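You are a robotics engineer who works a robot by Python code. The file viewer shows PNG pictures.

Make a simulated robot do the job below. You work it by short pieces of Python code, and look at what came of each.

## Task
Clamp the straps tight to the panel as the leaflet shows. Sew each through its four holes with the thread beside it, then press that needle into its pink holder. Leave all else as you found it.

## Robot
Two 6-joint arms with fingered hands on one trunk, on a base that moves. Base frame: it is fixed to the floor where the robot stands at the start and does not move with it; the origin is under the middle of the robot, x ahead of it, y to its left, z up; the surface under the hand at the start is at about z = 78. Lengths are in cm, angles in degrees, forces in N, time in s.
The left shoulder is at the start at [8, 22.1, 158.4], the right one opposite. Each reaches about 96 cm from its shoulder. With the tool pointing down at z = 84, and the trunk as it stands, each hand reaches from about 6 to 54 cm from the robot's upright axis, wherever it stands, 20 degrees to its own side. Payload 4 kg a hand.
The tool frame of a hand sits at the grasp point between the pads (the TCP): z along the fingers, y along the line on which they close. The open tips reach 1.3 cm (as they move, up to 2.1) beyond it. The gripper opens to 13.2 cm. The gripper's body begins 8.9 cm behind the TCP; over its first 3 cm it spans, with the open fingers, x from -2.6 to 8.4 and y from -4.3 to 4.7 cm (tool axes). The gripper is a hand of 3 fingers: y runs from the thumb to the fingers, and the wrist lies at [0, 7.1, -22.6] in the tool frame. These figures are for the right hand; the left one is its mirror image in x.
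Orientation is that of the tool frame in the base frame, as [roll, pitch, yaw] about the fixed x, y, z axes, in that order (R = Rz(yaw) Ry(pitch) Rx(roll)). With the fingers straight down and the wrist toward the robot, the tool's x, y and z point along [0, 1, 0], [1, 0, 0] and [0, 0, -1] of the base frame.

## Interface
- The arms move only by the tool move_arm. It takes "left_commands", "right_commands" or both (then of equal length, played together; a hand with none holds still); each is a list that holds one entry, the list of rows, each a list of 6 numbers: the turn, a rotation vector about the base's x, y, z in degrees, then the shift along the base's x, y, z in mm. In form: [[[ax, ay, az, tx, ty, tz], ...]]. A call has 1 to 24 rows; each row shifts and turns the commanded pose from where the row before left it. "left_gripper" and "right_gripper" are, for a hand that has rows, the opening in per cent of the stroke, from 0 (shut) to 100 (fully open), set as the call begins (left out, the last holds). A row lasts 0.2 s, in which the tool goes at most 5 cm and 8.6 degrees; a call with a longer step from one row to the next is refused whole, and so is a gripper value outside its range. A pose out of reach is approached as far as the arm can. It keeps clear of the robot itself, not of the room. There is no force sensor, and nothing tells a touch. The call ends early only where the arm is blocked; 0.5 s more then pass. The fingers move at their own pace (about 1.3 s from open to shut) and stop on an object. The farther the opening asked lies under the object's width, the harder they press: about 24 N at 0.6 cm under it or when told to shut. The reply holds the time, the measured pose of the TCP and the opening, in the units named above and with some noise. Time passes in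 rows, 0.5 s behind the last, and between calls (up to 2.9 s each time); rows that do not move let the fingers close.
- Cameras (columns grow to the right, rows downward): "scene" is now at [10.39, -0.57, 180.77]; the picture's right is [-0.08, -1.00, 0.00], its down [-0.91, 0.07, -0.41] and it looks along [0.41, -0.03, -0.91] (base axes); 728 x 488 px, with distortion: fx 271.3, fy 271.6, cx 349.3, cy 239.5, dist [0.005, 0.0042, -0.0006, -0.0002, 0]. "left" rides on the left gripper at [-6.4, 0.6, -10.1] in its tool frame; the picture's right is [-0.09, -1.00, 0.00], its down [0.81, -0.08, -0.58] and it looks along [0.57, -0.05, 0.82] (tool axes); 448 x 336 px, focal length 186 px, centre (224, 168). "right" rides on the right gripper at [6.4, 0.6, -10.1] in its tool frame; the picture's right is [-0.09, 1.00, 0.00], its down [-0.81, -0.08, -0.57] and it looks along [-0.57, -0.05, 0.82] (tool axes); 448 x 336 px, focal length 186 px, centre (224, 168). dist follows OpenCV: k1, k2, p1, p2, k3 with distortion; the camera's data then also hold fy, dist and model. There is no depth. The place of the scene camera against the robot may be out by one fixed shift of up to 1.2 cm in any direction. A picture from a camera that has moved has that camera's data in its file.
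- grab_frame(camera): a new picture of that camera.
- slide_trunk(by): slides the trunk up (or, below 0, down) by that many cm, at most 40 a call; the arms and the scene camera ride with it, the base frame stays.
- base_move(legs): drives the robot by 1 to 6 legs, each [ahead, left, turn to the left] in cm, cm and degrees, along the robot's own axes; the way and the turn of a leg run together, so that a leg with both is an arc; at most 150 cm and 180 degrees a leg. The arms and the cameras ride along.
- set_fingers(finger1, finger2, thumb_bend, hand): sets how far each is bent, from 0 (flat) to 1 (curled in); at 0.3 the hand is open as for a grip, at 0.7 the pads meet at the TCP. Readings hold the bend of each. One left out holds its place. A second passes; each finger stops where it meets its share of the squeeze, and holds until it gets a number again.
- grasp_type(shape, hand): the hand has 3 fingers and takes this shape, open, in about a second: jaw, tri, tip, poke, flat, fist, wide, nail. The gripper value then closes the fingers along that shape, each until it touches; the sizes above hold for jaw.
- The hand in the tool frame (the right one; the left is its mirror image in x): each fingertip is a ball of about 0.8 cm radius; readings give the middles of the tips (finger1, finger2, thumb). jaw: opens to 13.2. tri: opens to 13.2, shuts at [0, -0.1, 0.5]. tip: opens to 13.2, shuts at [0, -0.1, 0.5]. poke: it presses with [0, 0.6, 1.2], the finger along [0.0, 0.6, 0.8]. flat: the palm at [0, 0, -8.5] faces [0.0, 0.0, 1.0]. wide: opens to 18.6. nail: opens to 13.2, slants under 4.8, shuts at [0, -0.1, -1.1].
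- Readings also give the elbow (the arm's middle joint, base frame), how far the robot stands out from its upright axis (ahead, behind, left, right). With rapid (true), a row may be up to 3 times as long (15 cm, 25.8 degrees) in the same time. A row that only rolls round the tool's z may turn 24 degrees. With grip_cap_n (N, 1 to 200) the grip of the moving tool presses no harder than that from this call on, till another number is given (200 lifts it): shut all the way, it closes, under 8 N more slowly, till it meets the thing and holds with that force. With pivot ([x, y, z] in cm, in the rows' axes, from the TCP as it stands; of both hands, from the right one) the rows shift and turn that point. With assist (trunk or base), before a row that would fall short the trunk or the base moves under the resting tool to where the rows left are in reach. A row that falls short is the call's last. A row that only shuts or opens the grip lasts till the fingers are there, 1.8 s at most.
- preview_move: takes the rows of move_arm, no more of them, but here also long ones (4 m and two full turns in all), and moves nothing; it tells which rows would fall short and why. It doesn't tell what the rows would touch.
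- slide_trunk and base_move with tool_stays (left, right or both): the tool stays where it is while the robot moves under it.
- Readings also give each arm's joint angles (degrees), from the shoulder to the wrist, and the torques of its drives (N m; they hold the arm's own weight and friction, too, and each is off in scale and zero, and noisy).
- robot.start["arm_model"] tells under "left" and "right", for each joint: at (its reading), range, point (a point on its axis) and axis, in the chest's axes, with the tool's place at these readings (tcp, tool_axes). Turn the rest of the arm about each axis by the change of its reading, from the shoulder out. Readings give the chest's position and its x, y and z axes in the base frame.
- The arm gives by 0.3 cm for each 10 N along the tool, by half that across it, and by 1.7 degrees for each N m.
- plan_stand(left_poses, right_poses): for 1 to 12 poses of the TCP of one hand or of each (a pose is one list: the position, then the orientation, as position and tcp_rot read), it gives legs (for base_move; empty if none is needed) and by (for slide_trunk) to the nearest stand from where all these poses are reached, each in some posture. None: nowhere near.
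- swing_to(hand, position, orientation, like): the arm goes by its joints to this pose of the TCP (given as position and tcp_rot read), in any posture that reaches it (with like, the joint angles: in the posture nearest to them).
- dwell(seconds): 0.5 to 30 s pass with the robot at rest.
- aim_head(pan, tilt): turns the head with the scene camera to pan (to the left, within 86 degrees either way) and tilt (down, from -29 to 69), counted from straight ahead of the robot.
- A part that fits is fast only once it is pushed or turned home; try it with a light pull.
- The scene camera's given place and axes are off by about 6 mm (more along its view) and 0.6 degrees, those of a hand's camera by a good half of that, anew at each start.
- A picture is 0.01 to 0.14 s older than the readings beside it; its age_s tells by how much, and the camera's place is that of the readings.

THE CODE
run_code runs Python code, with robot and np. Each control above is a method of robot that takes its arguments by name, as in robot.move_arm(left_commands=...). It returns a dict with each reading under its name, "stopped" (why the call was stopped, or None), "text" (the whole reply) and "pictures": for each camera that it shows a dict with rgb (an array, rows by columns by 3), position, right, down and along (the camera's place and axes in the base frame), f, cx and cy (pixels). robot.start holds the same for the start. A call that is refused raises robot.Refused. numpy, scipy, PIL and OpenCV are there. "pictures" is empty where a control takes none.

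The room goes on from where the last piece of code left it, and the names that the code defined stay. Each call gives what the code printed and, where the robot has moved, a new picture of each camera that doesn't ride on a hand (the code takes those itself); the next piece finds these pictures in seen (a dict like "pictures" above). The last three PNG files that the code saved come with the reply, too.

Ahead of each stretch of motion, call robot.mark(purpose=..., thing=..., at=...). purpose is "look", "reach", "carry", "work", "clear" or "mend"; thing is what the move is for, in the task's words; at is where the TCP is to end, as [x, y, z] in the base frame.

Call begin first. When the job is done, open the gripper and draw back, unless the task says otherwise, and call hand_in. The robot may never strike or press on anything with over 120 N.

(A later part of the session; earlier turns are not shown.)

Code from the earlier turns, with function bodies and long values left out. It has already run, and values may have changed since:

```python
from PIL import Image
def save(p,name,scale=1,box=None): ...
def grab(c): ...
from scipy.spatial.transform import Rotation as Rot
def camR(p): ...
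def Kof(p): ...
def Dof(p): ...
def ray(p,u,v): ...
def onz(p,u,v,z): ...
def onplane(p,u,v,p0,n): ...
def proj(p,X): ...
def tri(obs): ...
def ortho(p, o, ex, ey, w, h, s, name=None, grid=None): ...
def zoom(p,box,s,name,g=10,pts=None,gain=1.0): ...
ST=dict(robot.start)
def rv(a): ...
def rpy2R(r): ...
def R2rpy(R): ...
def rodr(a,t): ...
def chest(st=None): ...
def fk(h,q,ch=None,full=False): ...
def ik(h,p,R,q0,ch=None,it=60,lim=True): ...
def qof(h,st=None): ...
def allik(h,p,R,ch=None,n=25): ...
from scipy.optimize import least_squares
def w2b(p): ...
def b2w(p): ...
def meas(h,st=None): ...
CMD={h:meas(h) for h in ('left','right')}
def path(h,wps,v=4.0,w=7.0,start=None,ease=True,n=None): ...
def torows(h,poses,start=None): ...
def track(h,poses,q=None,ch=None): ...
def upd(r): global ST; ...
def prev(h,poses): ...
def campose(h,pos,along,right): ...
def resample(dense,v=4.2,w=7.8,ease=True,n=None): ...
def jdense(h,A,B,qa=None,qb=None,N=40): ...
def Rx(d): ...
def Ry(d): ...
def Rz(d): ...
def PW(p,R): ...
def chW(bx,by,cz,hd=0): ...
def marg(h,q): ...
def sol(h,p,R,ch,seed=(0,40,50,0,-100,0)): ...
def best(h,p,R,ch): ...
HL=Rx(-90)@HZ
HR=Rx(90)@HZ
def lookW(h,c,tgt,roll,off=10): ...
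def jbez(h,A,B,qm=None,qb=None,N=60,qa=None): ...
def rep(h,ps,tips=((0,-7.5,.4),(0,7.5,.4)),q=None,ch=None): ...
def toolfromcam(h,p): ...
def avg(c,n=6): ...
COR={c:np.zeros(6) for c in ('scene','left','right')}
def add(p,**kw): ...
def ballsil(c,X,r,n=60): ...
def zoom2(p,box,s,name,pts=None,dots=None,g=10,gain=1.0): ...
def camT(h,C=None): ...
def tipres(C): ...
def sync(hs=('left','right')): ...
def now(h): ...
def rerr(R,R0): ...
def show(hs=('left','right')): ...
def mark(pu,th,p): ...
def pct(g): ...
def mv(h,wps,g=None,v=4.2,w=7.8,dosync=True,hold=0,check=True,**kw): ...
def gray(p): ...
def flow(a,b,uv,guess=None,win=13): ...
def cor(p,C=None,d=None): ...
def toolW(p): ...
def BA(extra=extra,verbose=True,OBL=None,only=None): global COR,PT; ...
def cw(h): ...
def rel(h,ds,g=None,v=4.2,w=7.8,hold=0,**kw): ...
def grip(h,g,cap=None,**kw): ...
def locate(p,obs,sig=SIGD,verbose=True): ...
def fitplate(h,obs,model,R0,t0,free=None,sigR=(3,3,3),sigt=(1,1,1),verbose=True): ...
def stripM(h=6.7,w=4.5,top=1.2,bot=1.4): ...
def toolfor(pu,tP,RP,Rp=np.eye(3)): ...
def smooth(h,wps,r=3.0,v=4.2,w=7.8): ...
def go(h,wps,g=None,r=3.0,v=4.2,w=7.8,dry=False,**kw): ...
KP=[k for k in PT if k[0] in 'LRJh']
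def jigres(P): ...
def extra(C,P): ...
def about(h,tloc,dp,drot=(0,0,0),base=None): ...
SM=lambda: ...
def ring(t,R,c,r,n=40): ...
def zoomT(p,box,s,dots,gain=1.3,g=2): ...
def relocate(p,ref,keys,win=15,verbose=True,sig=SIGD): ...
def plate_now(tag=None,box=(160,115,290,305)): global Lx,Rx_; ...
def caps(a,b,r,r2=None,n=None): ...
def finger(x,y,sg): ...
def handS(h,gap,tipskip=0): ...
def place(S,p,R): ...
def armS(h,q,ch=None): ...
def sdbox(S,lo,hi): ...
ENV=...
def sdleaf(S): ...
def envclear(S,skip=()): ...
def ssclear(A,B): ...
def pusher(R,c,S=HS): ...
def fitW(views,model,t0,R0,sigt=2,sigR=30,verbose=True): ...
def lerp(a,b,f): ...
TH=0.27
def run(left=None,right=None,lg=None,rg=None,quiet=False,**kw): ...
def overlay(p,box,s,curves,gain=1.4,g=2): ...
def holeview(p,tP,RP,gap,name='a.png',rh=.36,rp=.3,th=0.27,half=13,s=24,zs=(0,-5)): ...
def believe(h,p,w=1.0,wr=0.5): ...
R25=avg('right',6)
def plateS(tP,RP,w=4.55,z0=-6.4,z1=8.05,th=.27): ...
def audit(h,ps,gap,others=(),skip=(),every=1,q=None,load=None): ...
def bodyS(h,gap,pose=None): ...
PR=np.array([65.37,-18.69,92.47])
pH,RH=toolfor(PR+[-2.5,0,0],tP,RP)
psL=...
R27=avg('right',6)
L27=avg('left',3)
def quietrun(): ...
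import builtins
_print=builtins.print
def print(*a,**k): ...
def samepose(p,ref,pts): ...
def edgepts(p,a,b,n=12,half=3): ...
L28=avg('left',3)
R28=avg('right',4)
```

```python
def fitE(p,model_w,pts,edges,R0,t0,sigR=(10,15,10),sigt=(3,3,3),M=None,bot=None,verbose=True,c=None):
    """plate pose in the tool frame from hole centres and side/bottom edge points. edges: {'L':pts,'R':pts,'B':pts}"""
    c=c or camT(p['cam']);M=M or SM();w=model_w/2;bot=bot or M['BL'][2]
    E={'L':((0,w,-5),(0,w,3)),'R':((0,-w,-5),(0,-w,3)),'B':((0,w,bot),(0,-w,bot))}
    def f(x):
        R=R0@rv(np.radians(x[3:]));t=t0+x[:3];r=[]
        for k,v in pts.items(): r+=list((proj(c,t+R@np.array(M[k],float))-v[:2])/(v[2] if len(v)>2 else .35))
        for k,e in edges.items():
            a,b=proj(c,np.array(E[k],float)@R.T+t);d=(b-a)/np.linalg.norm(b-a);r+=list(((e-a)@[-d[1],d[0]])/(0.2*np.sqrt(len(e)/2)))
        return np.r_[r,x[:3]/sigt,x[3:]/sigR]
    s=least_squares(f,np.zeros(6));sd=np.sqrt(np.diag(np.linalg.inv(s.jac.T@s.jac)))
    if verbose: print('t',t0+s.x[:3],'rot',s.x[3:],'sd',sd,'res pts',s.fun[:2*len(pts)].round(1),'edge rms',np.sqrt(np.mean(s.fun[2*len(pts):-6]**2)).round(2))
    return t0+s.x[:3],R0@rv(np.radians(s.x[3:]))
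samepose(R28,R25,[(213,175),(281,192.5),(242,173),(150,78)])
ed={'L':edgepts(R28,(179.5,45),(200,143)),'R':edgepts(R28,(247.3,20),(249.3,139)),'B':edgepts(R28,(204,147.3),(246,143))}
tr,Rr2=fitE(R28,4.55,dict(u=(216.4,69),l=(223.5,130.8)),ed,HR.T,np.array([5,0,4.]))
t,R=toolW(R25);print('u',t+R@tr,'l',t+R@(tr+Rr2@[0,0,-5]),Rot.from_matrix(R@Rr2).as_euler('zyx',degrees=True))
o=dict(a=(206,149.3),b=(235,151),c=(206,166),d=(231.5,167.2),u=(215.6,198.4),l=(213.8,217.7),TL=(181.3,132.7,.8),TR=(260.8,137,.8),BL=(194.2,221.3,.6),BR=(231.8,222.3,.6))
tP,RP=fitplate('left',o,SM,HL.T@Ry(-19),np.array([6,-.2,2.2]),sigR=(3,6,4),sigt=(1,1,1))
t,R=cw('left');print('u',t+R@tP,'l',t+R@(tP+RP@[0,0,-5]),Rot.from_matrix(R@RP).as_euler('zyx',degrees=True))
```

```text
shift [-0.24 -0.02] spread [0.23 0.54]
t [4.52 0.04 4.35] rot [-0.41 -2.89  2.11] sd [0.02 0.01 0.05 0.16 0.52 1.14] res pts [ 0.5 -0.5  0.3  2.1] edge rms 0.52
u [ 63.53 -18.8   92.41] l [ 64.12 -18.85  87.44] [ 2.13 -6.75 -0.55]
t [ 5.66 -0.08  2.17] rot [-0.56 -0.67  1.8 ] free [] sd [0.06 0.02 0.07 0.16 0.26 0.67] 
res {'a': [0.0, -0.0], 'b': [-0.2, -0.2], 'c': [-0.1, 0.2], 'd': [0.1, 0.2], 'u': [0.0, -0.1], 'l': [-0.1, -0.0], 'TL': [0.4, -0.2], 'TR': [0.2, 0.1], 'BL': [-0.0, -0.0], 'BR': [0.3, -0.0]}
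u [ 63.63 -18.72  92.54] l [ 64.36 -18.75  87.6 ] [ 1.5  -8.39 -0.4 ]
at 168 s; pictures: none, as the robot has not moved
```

```python
believe('right',R25,1,.5)
t,R=toolW(R25);Rq=R@Rr2;tq=t+R@tr
Rq=Rz(1.7)@Ry(-7.2)@Rx(-.5)
RG=Rq@HR;pG=tq+Rq@[0.13-0.40,0,-3.0];print(pG)
pre=pG-1.7*RG[:,2]
psR=smooth('right',[(pre,RG)],v=1.3,w=3)+path('right',[PW(pG,RG)],start=PW(pre,RG),n=4)
audit('right',psR,5.7,[bodyS('left',4.1),place(plateS(tP,RP),*cw('left'))])
mark('reach','second backing strip',pG)
r=run(right=psR)
R29=avg('right',4);zoom(R29,(130,0,330,220),5,'b.png',gain=1.4)
```

```text
[ 63.64 -18.82  89.4 ]
[ 59.9 -18.8  87.9] [-11. -17. 117.  79. -29.  11.]  env 2.3 table [2.6, 3.3] 
[ 60.7 -18.8  88.4] [-10. -16. 116.  81. -30.   9.]  env 2.2 table [2.3, 2.5] 
[ 61.5 -18.9  88.9] [ -9. -14. 115.  82. -31.   8.]  env 2.3 table [2.0, 1.8] 
[ 62.  -18.9  89.2] [ -9. -14. 114.  83. -32.   7.]  env 2.3 table [1.8, 1.4] 
[ 62.2 -18.9  89.2] [ -9. -13. 114.  82. -32.   7.]  env 2.4 table [1.7, 1.2] 
[ 62.8 -18.8  89.3] [ -9. -12. 113.  82. -32.   8.]  env 2.4 table [1.6, 0.8] 
[ 63.4 -18.8  89.4] [ -9. -12. 113.  82. -33.   8.]  env 2.5 table [1.5, 0.6] 
[ 63.6 -18.8  89.4] [ -9. -11. 112.  82. -33.   8.]  env 2.5 table [1.5, 0.6] 
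t 169.8
right W [ 63.53 -18.78  89.29] err [-0.11  0.04 -0.11] rot err [ 0.33  0.32 -0.26] gap 5.74 q [ -9.2 -11.8 113.4  81.3 -31.8   8.7]
at 170 s; pictures: scene, b.png
```

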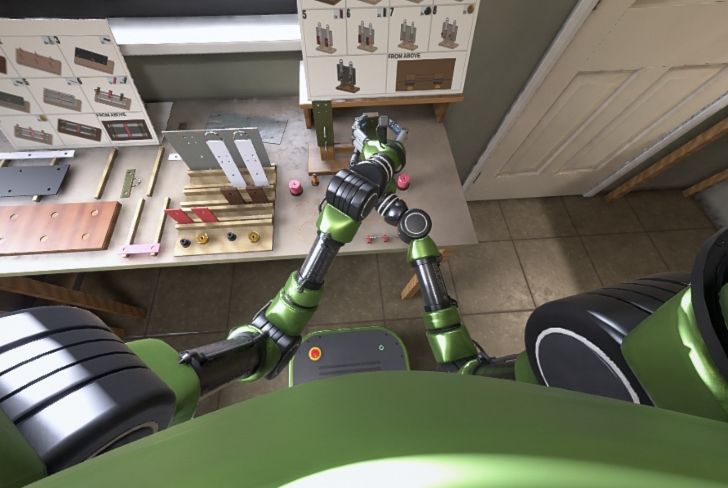

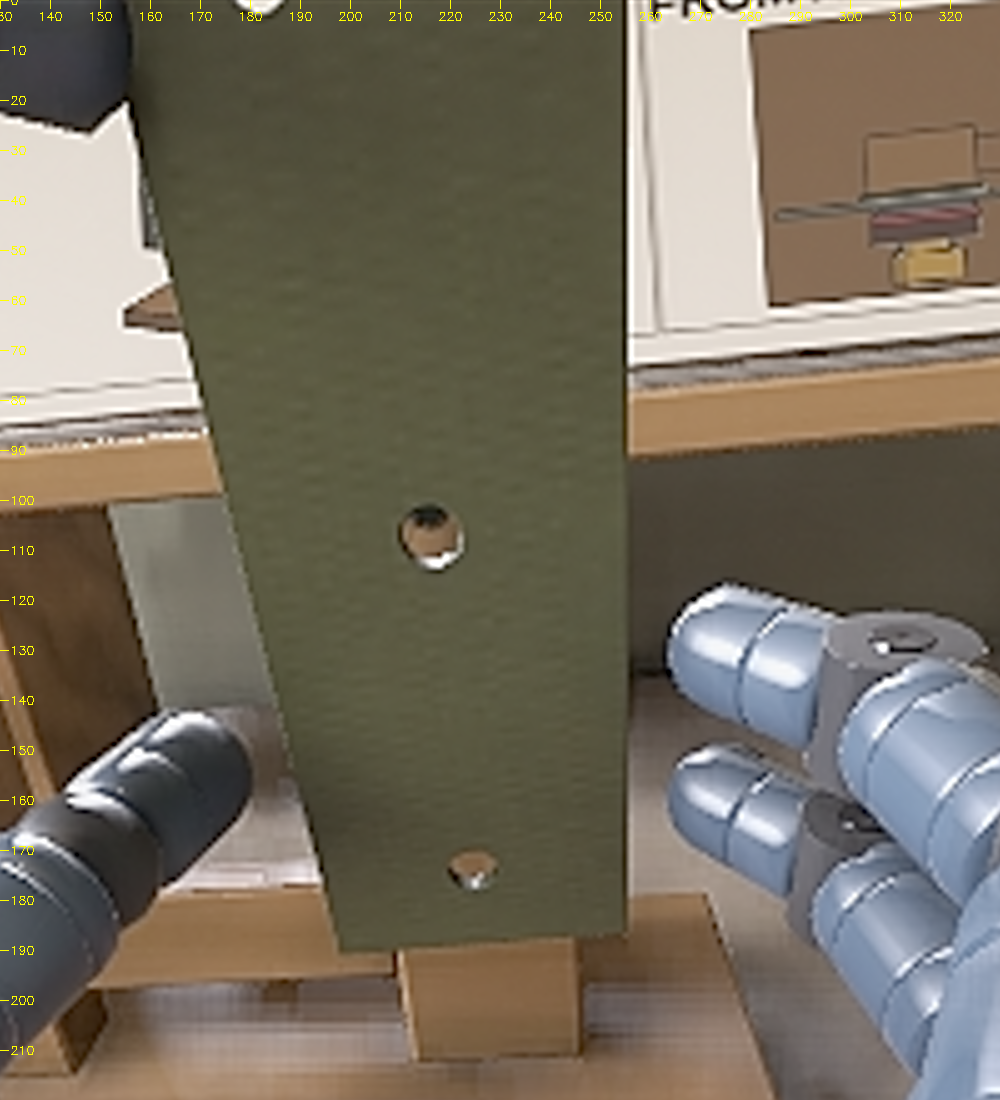

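```python
import inspect
names=['w2b','b2w','W','PW','fk','ik','allik','qof','marg','track','sol','chW','cw','now','show','mark','run','pct','path','resample','smooth','go','mv','rel','grip','about','toolfor','lerp','jbez','jdense','believe','sync','prev','rerr','lookW','campose','pusher','handS','place','armS','bodyS','plateS','envclear','ssclear','audit','avg','grab','save','zoom','zoom2','overlay','holeview','ring','cor','camT','toolW','proj','ray','onz','onplane','tri','flow','locate','relocate','samepose','edgepts','fitplate','fitW','fitE','add','BA','SM','stripM']
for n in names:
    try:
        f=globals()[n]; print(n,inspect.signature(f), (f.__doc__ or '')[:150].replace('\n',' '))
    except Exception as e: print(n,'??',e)
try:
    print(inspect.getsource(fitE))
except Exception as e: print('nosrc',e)
print(SM())
print(ENV.keys())
print(COR)
```

```text
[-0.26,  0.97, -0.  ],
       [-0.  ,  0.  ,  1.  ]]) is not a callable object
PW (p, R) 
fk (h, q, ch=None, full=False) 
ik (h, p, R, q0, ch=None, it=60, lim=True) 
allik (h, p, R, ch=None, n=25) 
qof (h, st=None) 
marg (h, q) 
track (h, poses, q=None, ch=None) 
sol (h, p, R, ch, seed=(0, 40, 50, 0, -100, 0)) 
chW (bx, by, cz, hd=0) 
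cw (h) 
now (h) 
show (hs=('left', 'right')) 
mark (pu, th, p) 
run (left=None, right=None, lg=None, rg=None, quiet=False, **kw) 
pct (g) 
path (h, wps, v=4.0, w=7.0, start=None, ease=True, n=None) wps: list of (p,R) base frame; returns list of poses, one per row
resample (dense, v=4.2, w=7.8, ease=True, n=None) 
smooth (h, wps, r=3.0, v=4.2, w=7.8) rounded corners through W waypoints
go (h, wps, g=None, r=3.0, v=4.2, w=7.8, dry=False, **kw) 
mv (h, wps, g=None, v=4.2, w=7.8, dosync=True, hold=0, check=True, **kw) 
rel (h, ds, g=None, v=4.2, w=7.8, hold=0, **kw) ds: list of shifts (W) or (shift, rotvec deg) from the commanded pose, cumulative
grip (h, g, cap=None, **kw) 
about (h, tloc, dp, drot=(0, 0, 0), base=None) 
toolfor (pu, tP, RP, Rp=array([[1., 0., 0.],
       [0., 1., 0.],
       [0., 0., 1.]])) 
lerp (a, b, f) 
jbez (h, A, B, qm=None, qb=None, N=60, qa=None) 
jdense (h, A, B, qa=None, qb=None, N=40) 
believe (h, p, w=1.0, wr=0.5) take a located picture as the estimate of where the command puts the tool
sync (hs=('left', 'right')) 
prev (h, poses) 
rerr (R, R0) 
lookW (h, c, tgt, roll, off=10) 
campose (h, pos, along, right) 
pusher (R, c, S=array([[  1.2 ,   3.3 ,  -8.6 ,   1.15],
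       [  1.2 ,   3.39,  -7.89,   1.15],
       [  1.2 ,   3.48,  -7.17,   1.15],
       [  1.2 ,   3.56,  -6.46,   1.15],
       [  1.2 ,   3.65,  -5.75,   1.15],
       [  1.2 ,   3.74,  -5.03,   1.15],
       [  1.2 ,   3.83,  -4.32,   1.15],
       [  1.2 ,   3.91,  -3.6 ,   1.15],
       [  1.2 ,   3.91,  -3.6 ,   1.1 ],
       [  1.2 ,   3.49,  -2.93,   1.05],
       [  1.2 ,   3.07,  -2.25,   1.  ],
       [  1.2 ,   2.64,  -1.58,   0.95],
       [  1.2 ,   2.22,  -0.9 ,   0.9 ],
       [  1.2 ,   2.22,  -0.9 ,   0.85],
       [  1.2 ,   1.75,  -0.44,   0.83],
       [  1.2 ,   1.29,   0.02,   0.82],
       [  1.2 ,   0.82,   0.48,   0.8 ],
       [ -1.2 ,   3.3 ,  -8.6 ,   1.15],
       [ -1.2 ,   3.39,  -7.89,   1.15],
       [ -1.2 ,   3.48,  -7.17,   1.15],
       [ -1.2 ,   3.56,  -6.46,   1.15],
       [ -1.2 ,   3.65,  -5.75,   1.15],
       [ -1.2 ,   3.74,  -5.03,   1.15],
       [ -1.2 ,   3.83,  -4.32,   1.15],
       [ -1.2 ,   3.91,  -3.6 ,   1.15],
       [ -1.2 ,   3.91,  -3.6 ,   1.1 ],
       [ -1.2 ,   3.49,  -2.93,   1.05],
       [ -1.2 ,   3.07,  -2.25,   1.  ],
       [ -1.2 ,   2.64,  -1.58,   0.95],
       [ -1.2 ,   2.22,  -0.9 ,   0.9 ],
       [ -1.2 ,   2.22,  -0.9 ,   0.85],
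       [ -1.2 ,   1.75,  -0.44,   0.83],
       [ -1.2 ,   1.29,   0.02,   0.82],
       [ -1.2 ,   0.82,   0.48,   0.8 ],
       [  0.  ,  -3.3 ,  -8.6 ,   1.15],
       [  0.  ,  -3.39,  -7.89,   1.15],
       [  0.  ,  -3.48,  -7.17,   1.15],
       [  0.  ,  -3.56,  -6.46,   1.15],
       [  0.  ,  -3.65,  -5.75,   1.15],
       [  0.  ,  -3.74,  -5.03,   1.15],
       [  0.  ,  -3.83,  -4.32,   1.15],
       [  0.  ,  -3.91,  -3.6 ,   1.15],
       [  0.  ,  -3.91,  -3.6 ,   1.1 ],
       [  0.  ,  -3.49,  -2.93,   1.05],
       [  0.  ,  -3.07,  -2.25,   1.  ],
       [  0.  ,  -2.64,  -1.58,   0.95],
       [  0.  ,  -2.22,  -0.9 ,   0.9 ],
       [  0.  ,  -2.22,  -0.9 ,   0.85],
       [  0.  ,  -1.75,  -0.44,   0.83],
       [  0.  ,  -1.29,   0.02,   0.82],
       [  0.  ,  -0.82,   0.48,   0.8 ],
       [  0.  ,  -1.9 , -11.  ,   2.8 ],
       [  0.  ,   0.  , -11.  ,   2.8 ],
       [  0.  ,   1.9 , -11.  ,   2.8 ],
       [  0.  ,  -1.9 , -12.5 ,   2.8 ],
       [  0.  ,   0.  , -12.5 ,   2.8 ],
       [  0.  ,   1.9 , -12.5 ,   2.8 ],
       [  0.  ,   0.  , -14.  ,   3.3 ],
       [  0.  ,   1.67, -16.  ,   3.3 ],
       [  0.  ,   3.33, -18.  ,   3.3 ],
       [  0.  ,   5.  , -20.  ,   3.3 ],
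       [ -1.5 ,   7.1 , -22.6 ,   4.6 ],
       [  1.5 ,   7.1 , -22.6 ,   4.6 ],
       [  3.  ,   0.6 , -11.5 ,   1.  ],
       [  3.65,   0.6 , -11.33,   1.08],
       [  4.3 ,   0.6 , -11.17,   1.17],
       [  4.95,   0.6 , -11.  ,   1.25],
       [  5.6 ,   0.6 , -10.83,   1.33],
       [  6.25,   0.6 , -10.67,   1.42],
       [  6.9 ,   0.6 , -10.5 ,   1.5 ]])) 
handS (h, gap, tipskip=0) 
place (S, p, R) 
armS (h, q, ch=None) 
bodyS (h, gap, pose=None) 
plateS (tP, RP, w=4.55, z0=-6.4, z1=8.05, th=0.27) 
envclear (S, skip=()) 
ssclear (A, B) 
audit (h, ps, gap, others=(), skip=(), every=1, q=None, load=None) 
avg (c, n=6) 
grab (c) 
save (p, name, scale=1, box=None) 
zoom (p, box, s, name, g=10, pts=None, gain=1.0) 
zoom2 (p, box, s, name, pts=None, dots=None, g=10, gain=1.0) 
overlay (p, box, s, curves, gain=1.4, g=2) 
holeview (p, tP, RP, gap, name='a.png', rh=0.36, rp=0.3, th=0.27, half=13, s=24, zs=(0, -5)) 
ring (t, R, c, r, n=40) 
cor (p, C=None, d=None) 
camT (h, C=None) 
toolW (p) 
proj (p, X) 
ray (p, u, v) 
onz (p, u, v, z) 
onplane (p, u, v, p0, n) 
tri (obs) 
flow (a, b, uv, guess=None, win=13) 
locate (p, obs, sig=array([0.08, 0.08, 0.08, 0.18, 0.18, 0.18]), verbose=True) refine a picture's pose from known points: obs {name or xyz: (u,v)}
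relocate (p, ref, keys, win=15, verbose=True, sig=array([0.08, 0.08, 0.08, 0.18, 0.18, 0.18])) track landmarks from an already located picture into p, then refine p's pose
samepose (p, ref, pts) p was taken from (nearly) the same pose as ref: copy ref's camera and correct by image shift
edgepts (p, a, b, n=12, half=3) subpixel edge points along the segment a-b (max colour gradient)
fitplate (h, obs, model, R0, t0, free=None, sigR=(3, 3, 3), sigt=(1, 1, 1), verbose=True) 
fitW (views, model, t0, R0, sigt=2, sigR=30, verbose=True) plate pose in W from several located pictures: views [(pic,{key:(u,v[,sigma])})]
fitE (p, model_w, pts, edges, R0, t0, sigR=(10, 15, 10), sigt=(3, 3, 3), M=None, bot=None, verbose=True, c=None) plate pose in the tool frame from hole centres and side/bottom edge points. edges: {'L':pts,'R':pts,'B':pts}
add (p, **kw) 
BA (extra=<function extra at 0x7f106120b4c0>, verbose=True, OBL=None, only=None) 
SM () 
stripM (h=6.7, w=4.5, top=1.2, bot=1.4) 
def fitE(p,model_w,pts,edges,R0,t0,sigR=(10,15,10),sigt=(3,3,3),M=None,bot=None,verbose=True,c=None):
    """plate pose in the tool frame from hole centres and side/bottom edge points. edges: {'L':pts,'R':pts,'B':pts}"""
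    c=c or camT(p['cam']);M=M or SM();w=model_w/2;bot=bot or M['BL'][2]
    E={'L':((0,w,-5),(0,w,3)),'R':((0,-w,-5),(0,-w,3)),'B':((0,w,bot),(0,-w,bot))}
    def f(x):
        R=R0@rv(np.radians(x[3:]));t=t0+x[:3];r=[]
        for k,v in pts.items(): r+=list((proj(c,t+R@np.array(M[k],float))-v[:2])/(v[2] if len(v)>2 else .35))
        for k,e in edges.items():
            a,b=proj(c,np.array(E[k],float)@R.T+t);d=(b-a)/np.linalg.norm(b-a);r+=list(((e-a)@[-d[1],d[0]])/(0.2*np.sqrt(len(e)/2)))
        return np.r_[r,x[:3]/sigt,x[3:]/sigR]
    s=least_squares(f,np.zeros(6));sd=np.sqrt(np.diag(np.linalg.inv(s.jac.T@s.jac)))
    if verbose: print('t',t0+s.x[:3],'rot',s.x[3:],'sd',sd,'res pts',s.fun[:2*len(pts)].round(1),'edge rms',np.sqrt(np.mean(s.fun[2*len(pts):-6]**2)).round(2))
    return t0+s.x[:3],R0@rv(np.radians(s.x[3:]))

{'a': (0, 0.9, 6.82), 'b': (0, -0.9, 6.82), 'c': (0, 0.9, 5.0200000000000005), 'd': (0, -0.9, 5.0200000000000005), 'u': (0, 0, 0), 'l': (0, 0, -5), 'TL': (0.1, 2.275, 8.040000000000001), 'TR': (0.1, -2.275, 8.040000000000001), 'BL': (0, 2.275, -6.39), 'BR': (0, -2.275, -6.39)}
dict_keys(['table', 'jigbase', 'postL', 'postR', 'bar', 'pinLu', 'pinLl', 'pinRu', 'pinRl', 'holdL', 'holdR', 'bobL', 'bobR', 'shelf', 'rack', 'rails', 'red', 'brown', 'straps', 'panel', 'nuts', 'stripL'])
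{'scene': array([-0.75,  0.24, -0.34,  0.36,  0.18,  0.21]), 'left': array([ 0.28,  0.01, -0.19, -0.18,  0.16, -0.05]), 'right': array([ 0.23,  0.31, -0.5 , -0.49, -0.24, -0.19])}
at 170 s; pictures: none, as the robot has not moved
```

```python
for k,v in ENV.items(): print(k,v)
S=avg('scene',3);save(S,'a.png',2)
Rr=avg('right',6);save(Rr,'b.png',2)
Ll=avg('left',6);save(Ll,'c.png',2)
```

```text
table ((39.3, -46, 73), (100, 150, 78))
jigbase ((64.7, -24.7, 78), (74, -0.7, 79.7))
postL ((68.75, -8.7, 79), (70.8, -4.7, 94.4))
postR ((68.75, -20.7, 79), (70.8, -16.7, 94.4))
bar ((68.8, -17, 81), (70.8, -8, 84.3))
pinLu ((65.4, -7, 92.2), (69, -6.4, 92.8))
pinLl ((65.4, -7, 87.2), (69, -6.4, 87.8))
pinRu ((65.4, -19, 92.2), (69, -18.4, 92.8))
pinRl ((65.4, -19, 87.2), (69, -18.4, 87.8))
holdL ((58, 1.2, 78), (61.5, 4.7, 81.4))
holdR ((58, -29.8, 78), (61.4, -26.4, 81.4))
bobL ((60.8, -3.6, 78), (63.2, -1.2, 81.8))
bobR ((60.8, -24.2, 78), (63.2, -21.8, 81.8))
shelf ((75.5, -47, 78), (90, 0, 92.7))
rack ((41, 8.6, 78), (69, 34, 78.6))
rails ((48.2, 8.6, 78), (69, 34, 80.5))
red ((49.3, 22.4, 78), (49.9, 33, 87.3))
brown ((54.2, 9.8, 78), (55, 20.3, 87.3))
straps ((60.2, 9.9, 78), (61.4, 20.3, 100.2))
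panel ((66.8, 9.5, 78), (67.6, 33, 94.4))
nuts ((42.8, 11.8, 78), (46.5, 32.3, 80.4))
stripL ((68.4, -9, 86), (68.75, -4.4, 100.6))
at 174 s; pictures: a.png, b.png, c.png
```

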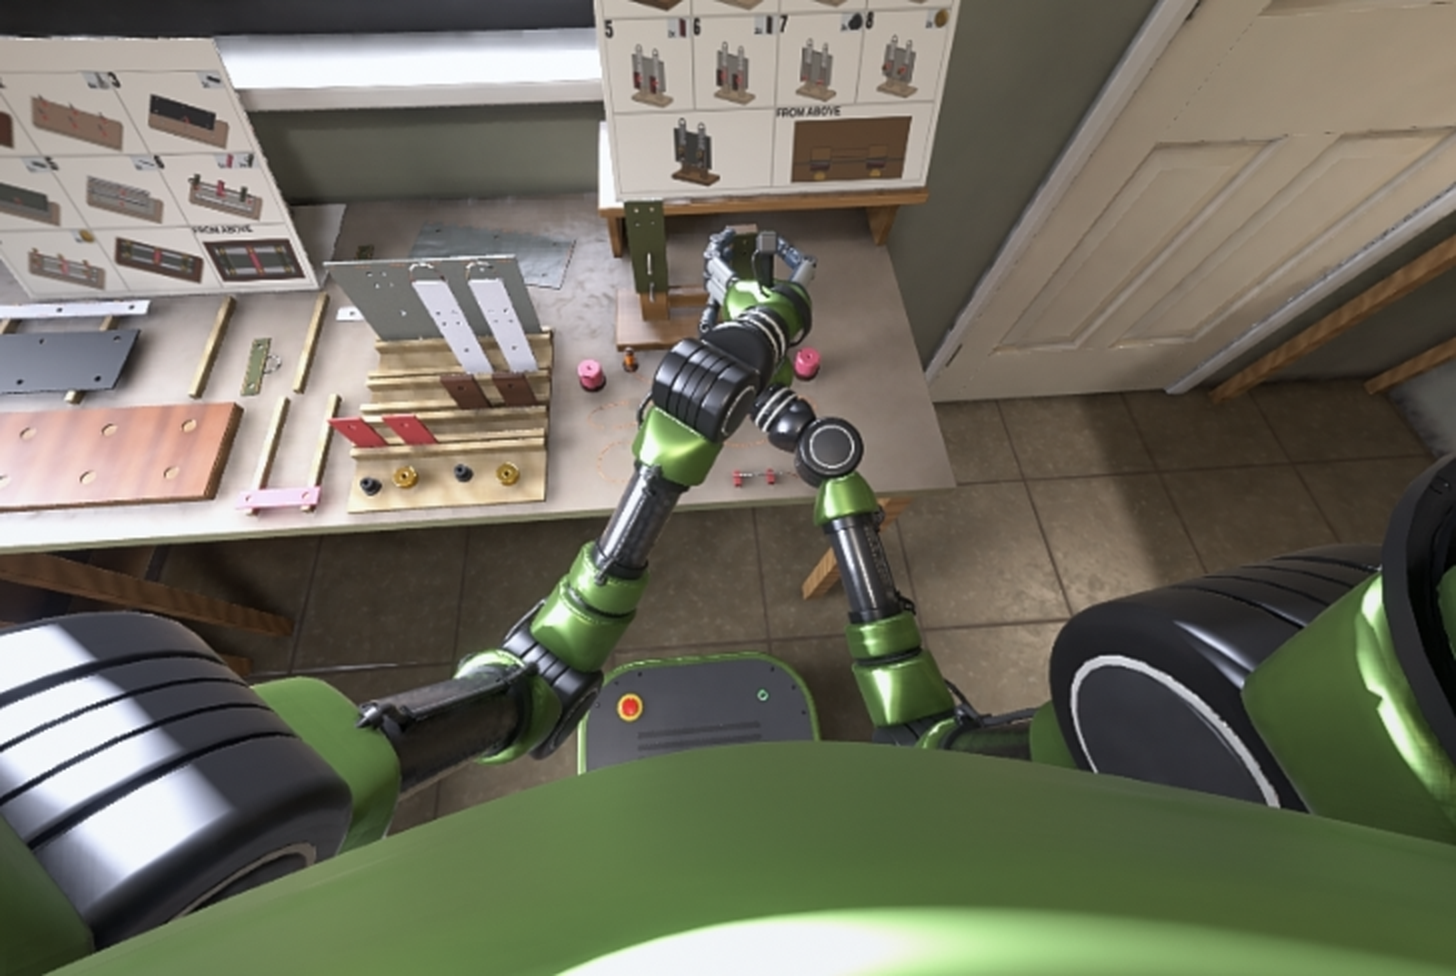

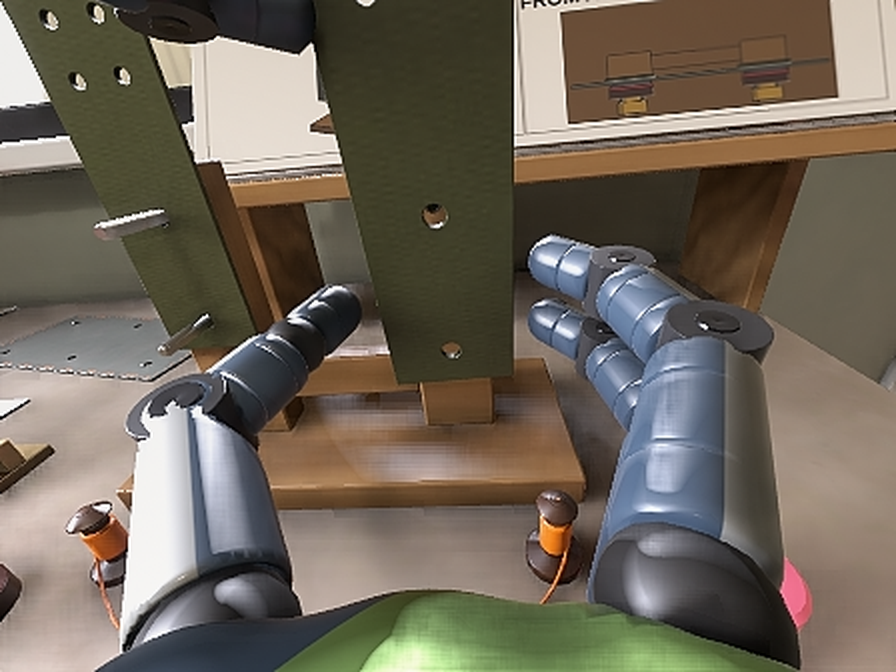

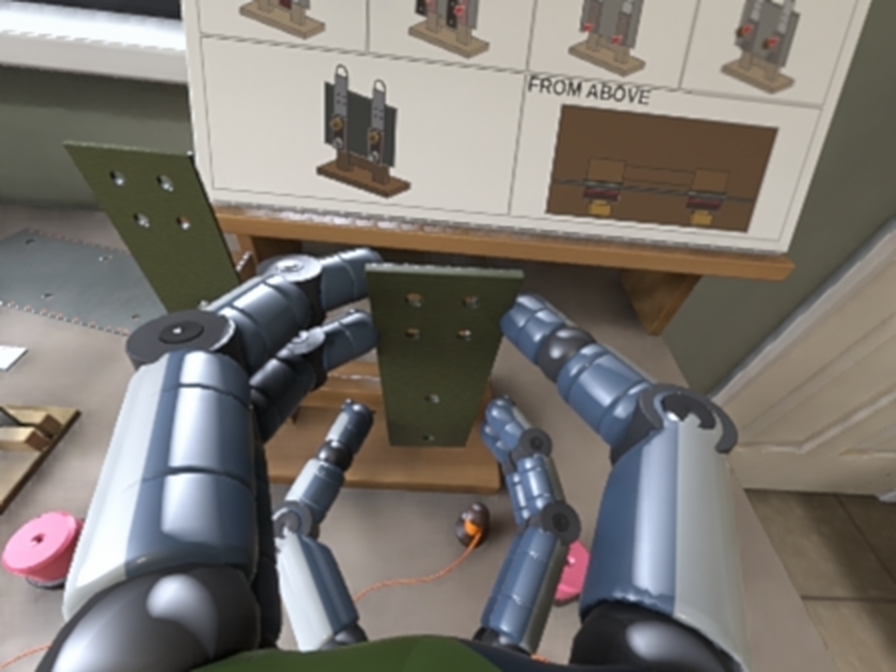

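```python
p=Rr
eL=edgepts(p,(175,100),(196,183));eR=edgepts(p,(255.6,90),(255.6,180));eB=edgepts(p,(203,189.5),(251,187))
R0=HR.T
t,R=fitE(p,4.55,{'u':(216.3,107.5),'l':(224.6,173.7)},{'L':eL,'R':eR,'B':eB},R0,np.array([3.0,0,0.3]))
for z in (0,-2.5,-5): print(t+R@[0.135,0,z])
print(ST['right_fingertips'])
```

```text
t [3.07 0.03 0.21] rot [-0.61  0.61  0.41] sd [0.02 0.01 0.04 0.17 0.36 0.76] res pts [ 0.8 -1.2  1.6  4.5] edge rms 0.61
[3.07 0.03 0.35]
[0.57 0.06 0.32]
[-1.93  0.08  0.29]
[[1.27, 3.66, 0.51], [-1.21, 3.7, 0.56], [-0.06, -3.68, 0.45]]
at 174 s; pictures: none, as the robot has not moved
```

```python
p0,R0_=cw('right')
mark('reach','second green backing strip',p0)
tgt=(p0+R0_@[0,0.04,-0.1],R0_)
r=run(right=[PW(*tgt)]+[PW(*tgt)]*3,rg=0,grip_cap_n=20)
print(r['right_fingertips'],r['right_bend'],r['left_finger_gap'])
Rr=avg('right',6);save(Rr,'b.png',2)
```

```text
t 175.5
right W [ 63.47 -18.86  89.31] err [-0.07  0.   -0.07] rot err [ 0.25  0.3  -0.24] gap 4.32 q [ -9.2 -11.9 113.6  81.2 -31.8   8.8]
[[1.25, 2.92, 0.5], [-1.19, 2.91, 0.46], [0.04, -2.83, 0.3]] [0.57, 0.57, 0.57] 4.09
at 176 s; pictures: scene, b.png
```

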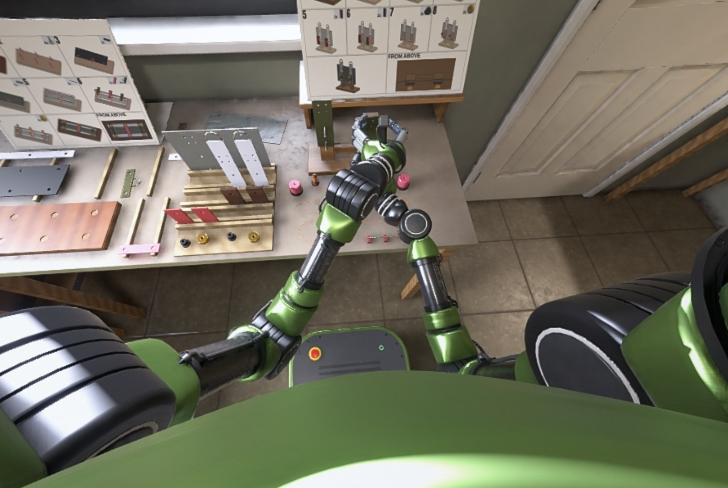

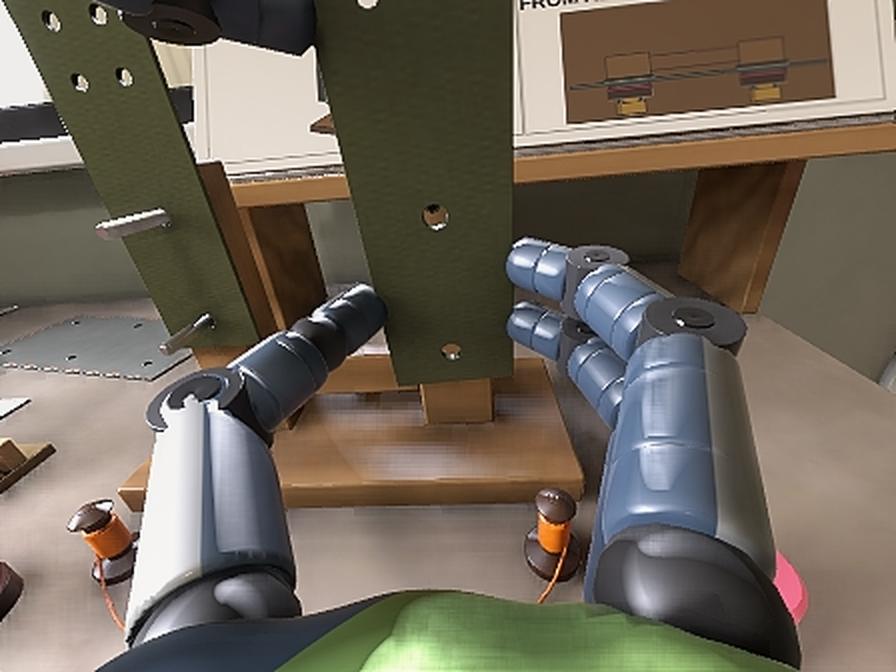

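```python
pl,Rl=cw('left')
wps=[(pl+Rl@[0,0,-3.5]+[0,0,0.8],Rl),(np.array([56,-10,100.5]),Ry(6)@HL),(np.array([55,0,96]),HL)]
ps=smooth('left',wps,r=3)
audit('left',ps,5.7,others=[bodyS('right',4.2)])
print(qof('left'))
```

```text
[ 60.8 -18.6  99.3] [-41.   7. 123.   1. -49.  97.]  env 6.8 pinRu [2.6] 
[ 58.3 -16.2 100.1] [-41.   3. 129.   1. -50.  96.]  env 9.1 pinRu [3.7] 
[ 56.9 -12.6 100.3] [-38.  -3. 134.   5. -47.  91.]  env 9.7 pinLu [3.5] 
[56.  -8.9 99.9] [-33.  -9. 137.  12. -44.  84.]  env 10.1 pinLu [4.8] 
[55.5 -5.3 98.4] [-26. -14. 138.  24. -39.  72.]  env 10.3 pinLu [6.9] 
[55.2 -1.8 96.8] [-19. -19. 137.  40. -36.  56.]  env 8.3 straps [9.4] 
[55. -0. 96.] [-15. -21. 136.  49. -36.  47.]  env 7.0 straps [10.3] 
[-40.    8.1 120.6   2.2 -47.2  95.4]
at 176 s; pictures: none, as the robot has not moved
```

```python
wps=[(pl+Rl@[0,0,-3.5]+[0,0,0.8],Rl),(np.array([56.3,-10,100.0]),Ry(6)@HL),(np.array([55.5,-3,91]),HL)]
ps=smooth('left',wps,r=4)
audit('left',ps,5.7,others=[bodyS('right',4.2)])
mark('clear','second green backing strip',wps[-1][0])
r=run(left=[CMD['left']]*2+ps,lg=pct(5.7))
Rr=avg('right',6);save(Rr,'b.png',2)
Ll=avg('left',6);save(Ll,'c.png',2)
print(r['right_finger_gap'])
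```

```text
[ 60.8 -18.6  99.3] [-41.   7. 123.   1. -49.  97.]  env 6.8 pinRu [2.6] 
[ 58.4 -16.1 100. ] [-41.   3. 129.   1. -49.  96.]  env 8.9 pinRu [3.5] 
[ 57.1 -12.5  99.9] [-37.  -3. 134.   5. -46.  91.]  env 9.2 pinLu [3.1] 
[56.3 -9.1 98.4] [-33. -10. 135.  13. -40.  83.]  env 9.0 pinLu [3.6] 
[55.9 -6.5 95.5] [-28. -15. 133.  23. -33.  72.]  env 9.1 pinLu [4.9] 
[55.6 -4.2 92.5] [-24. -19. 130.  40. -27.  54.]  env 8.5 brown [4.9] 
[55.5 -3.  91. ] [-21. -21. 128.  50. -25.  42.]  env 6.9 brown [5.3] 
t 178.7
left W [55.44 -2.99 90.95] err [-0.06  0.01 -0.05] rot err [0.01 0.02 0.21] gap 5.66 q [-22.1 -21.5 128.2  49.7 -24.6  42.9]
4.22
at 179 s; pictures: scene, b.png, c.png
```

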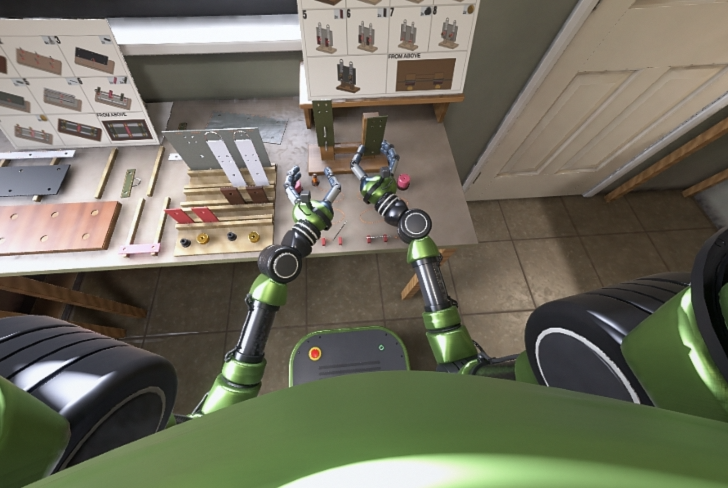

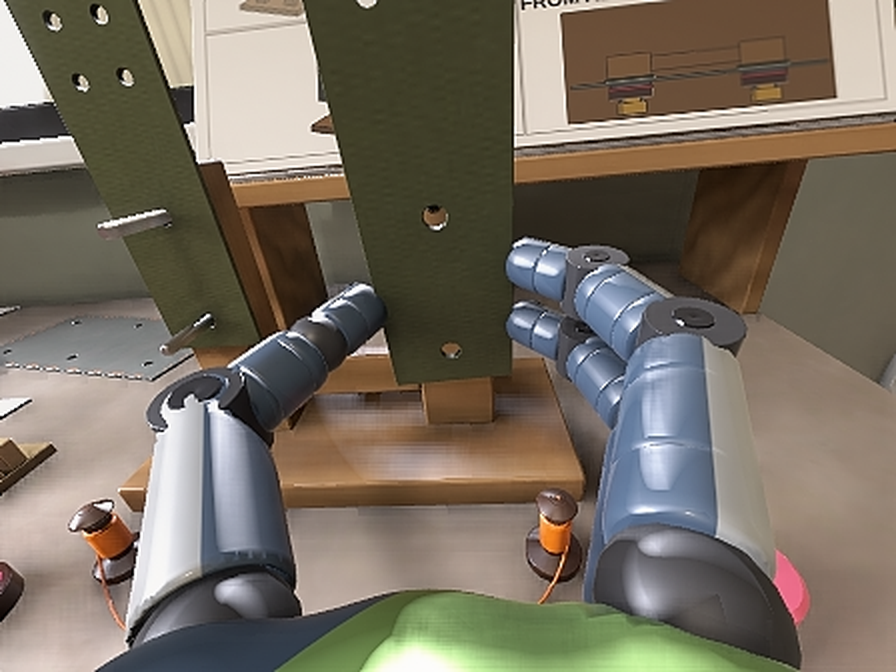

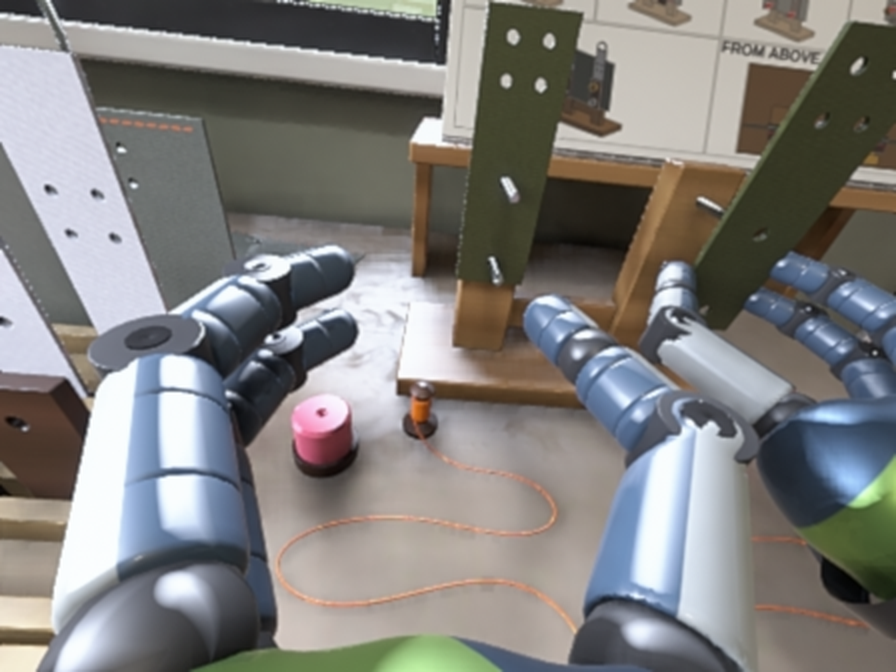

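```python
p=Rr
ims=[zoom(p,(200,92,232,124),12,None,4,gain=1.4),zoom(p,(209,158,241,190),12,None,4,gain=1.4),zoom(p,(167,-10,199,22),12,None,4,gain=1.4)]
Image.fromarray(np.hstack(ims)).save('a.png')
zoom2(p,(20,80,330,300),4,'b.png',pts=[PT[k] for k in KP],gain=1.3);
```

```text
at 179 s; pictures: a.png, b.png
```

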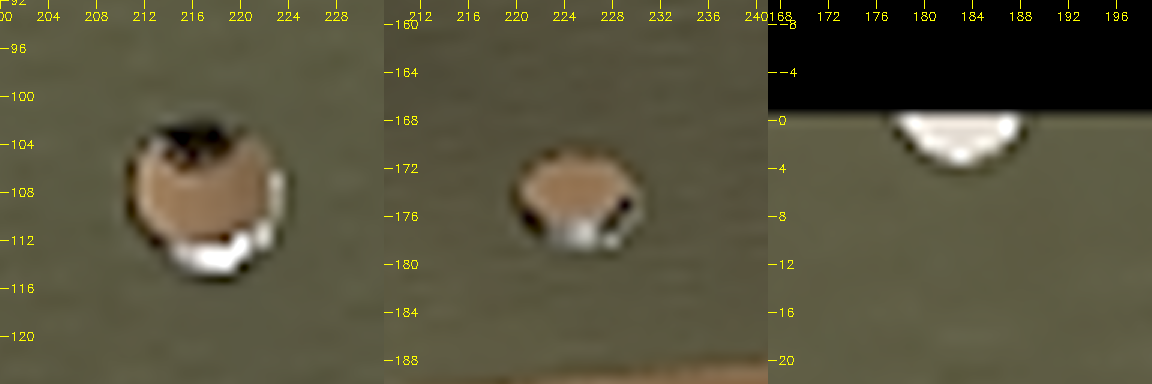

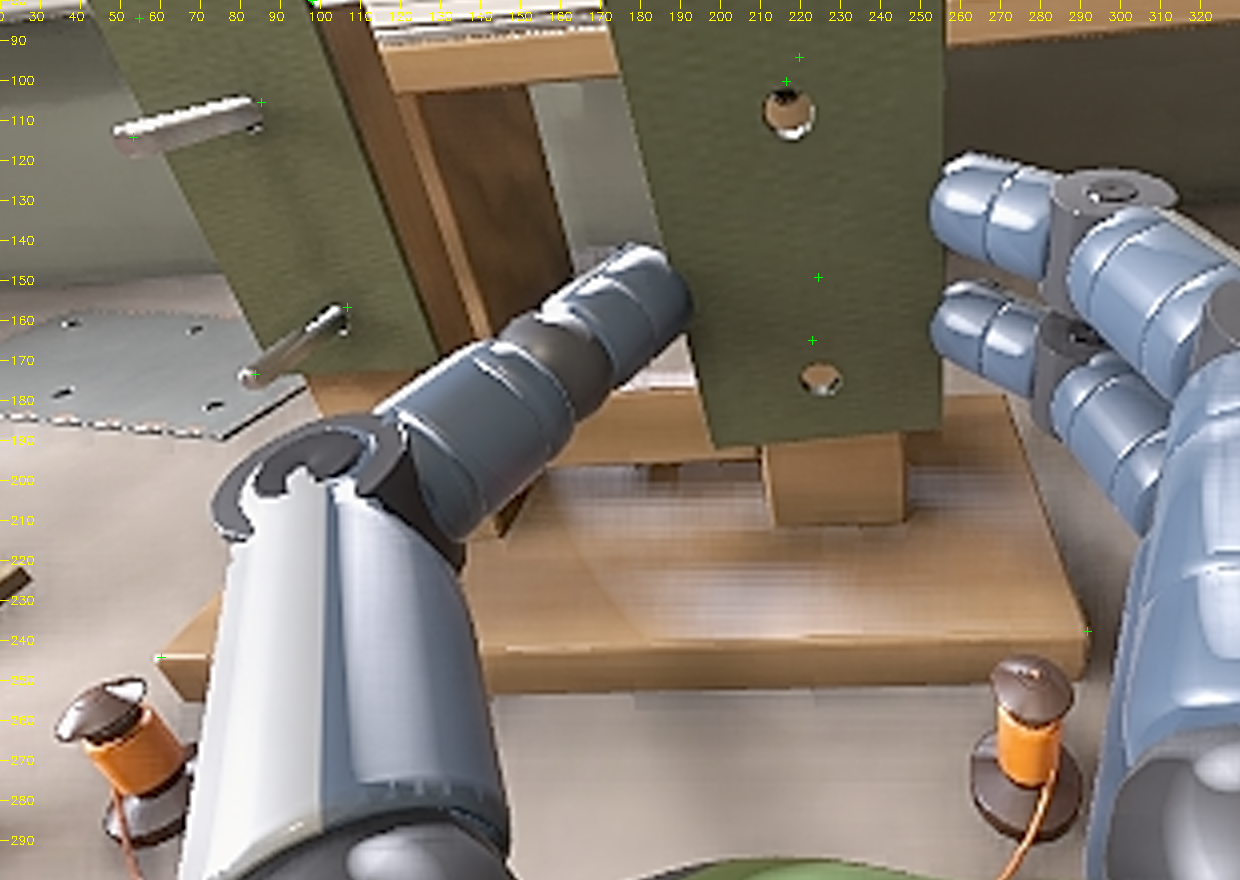

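```python
eL=edgepts(p,(158,8),(185,135));eR=edgepts(p,(256,10),(255.6,120));eB=edgepts(p,(203,190.5),(251,187.5))
tP,RP=fitE(p,4.55,{'u':(217.0,108.3),'l':(225.0,174.6)},{'L':eL,'R':eR,'B':eB},HR.T,np.array([3.0,0,0.3]))
locate(p,{'LuT':(52.2,115.0),'LlT':(82.5,174.2),'JFL':(59.5,244.8),'JFR':(291,238.5)})
t,R=toolW(p);print('tool',t,cw('right')[0],rerr(R,cw('right')[1]))
print('hole',t+R@tP,Rot.from_matrix(R@RP).as_euler('zyx',degrees=True))
holeview(p,tP,RP,1.5,'a.png');
```

```text
t [3.   0.06 0.27] rot [0.38 0.58 2.87] sd [0.02 0.01 0.02 0.14 0.23 0.81] res pts [ 0.8 -1.3 -1.4  2.7] edge rms 1.23
locate [ 0.04 -0.07  0.04 -0.03 -0.02 -0.01] res px [-0.1 -0.1  0.2 -0.1 -0.   0.1  0.1 -0.1]
tool [ 63.52 -18.89  89.35] [ 63.54 -18.87  89.38] [ 0.22  0.28 -0.23]
hole [ 63.43 -18.94  92.36] [ 4.33 -6.33  0.25]
at 179 s; pictures: a.png
```

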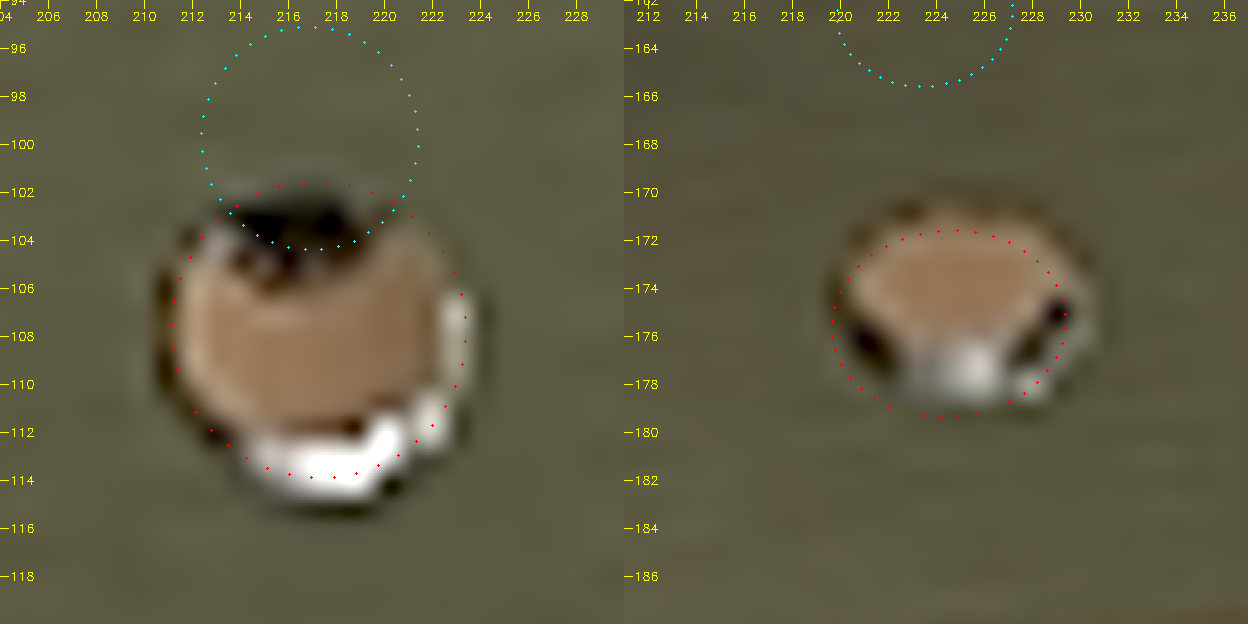

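```python
Mx=SM()
tP,RP=fitE(p,4.55,{'u':(217.0,108.3),'l':(225.0,174.6)},{'L':eL,'R':eR,'B':eB},HR.T,np.array([3.0,0,0.3]),bot=-6.46,sigR=(10,15,1.5))
believe('right',p)
tg=toolfor(PR+[-0.4-TH,0,0],tP,RP)
print(tg[0],rerr(tg[1],HR))
mark('carry','second green backing strip',tg[0]+[3.75,0,0])
mv('right',[tg],v=1.0,w=3,dosync=False)
R30=avg('right',8)
holeview(R30,tP,RP,0.4,'a.png');save(R30,'b.png',2)
```

```text
t [2.99 0.06 0.29] rot [0.38 0.04 2.31] sd [0.02 0.01 0.02 0.14 0.23 0.7 ] res pts [ 0.7 -1.2 -1.5  1.4] edge rms 1.29
[ 64.42 -18.64  89.48] [-0.38 -0.04 -2.31]
t 180.3
right W [ 64.32 -18.59  89.49] err [-0.09  0.05  0.01] rot err [-0.09 -0.08 -0.1 ] gap 4.22 q [-12.3 -10.4 116.9  57.8 -29.2  35.2]
at 180 s; pictures: scene, a.png, b.png
```

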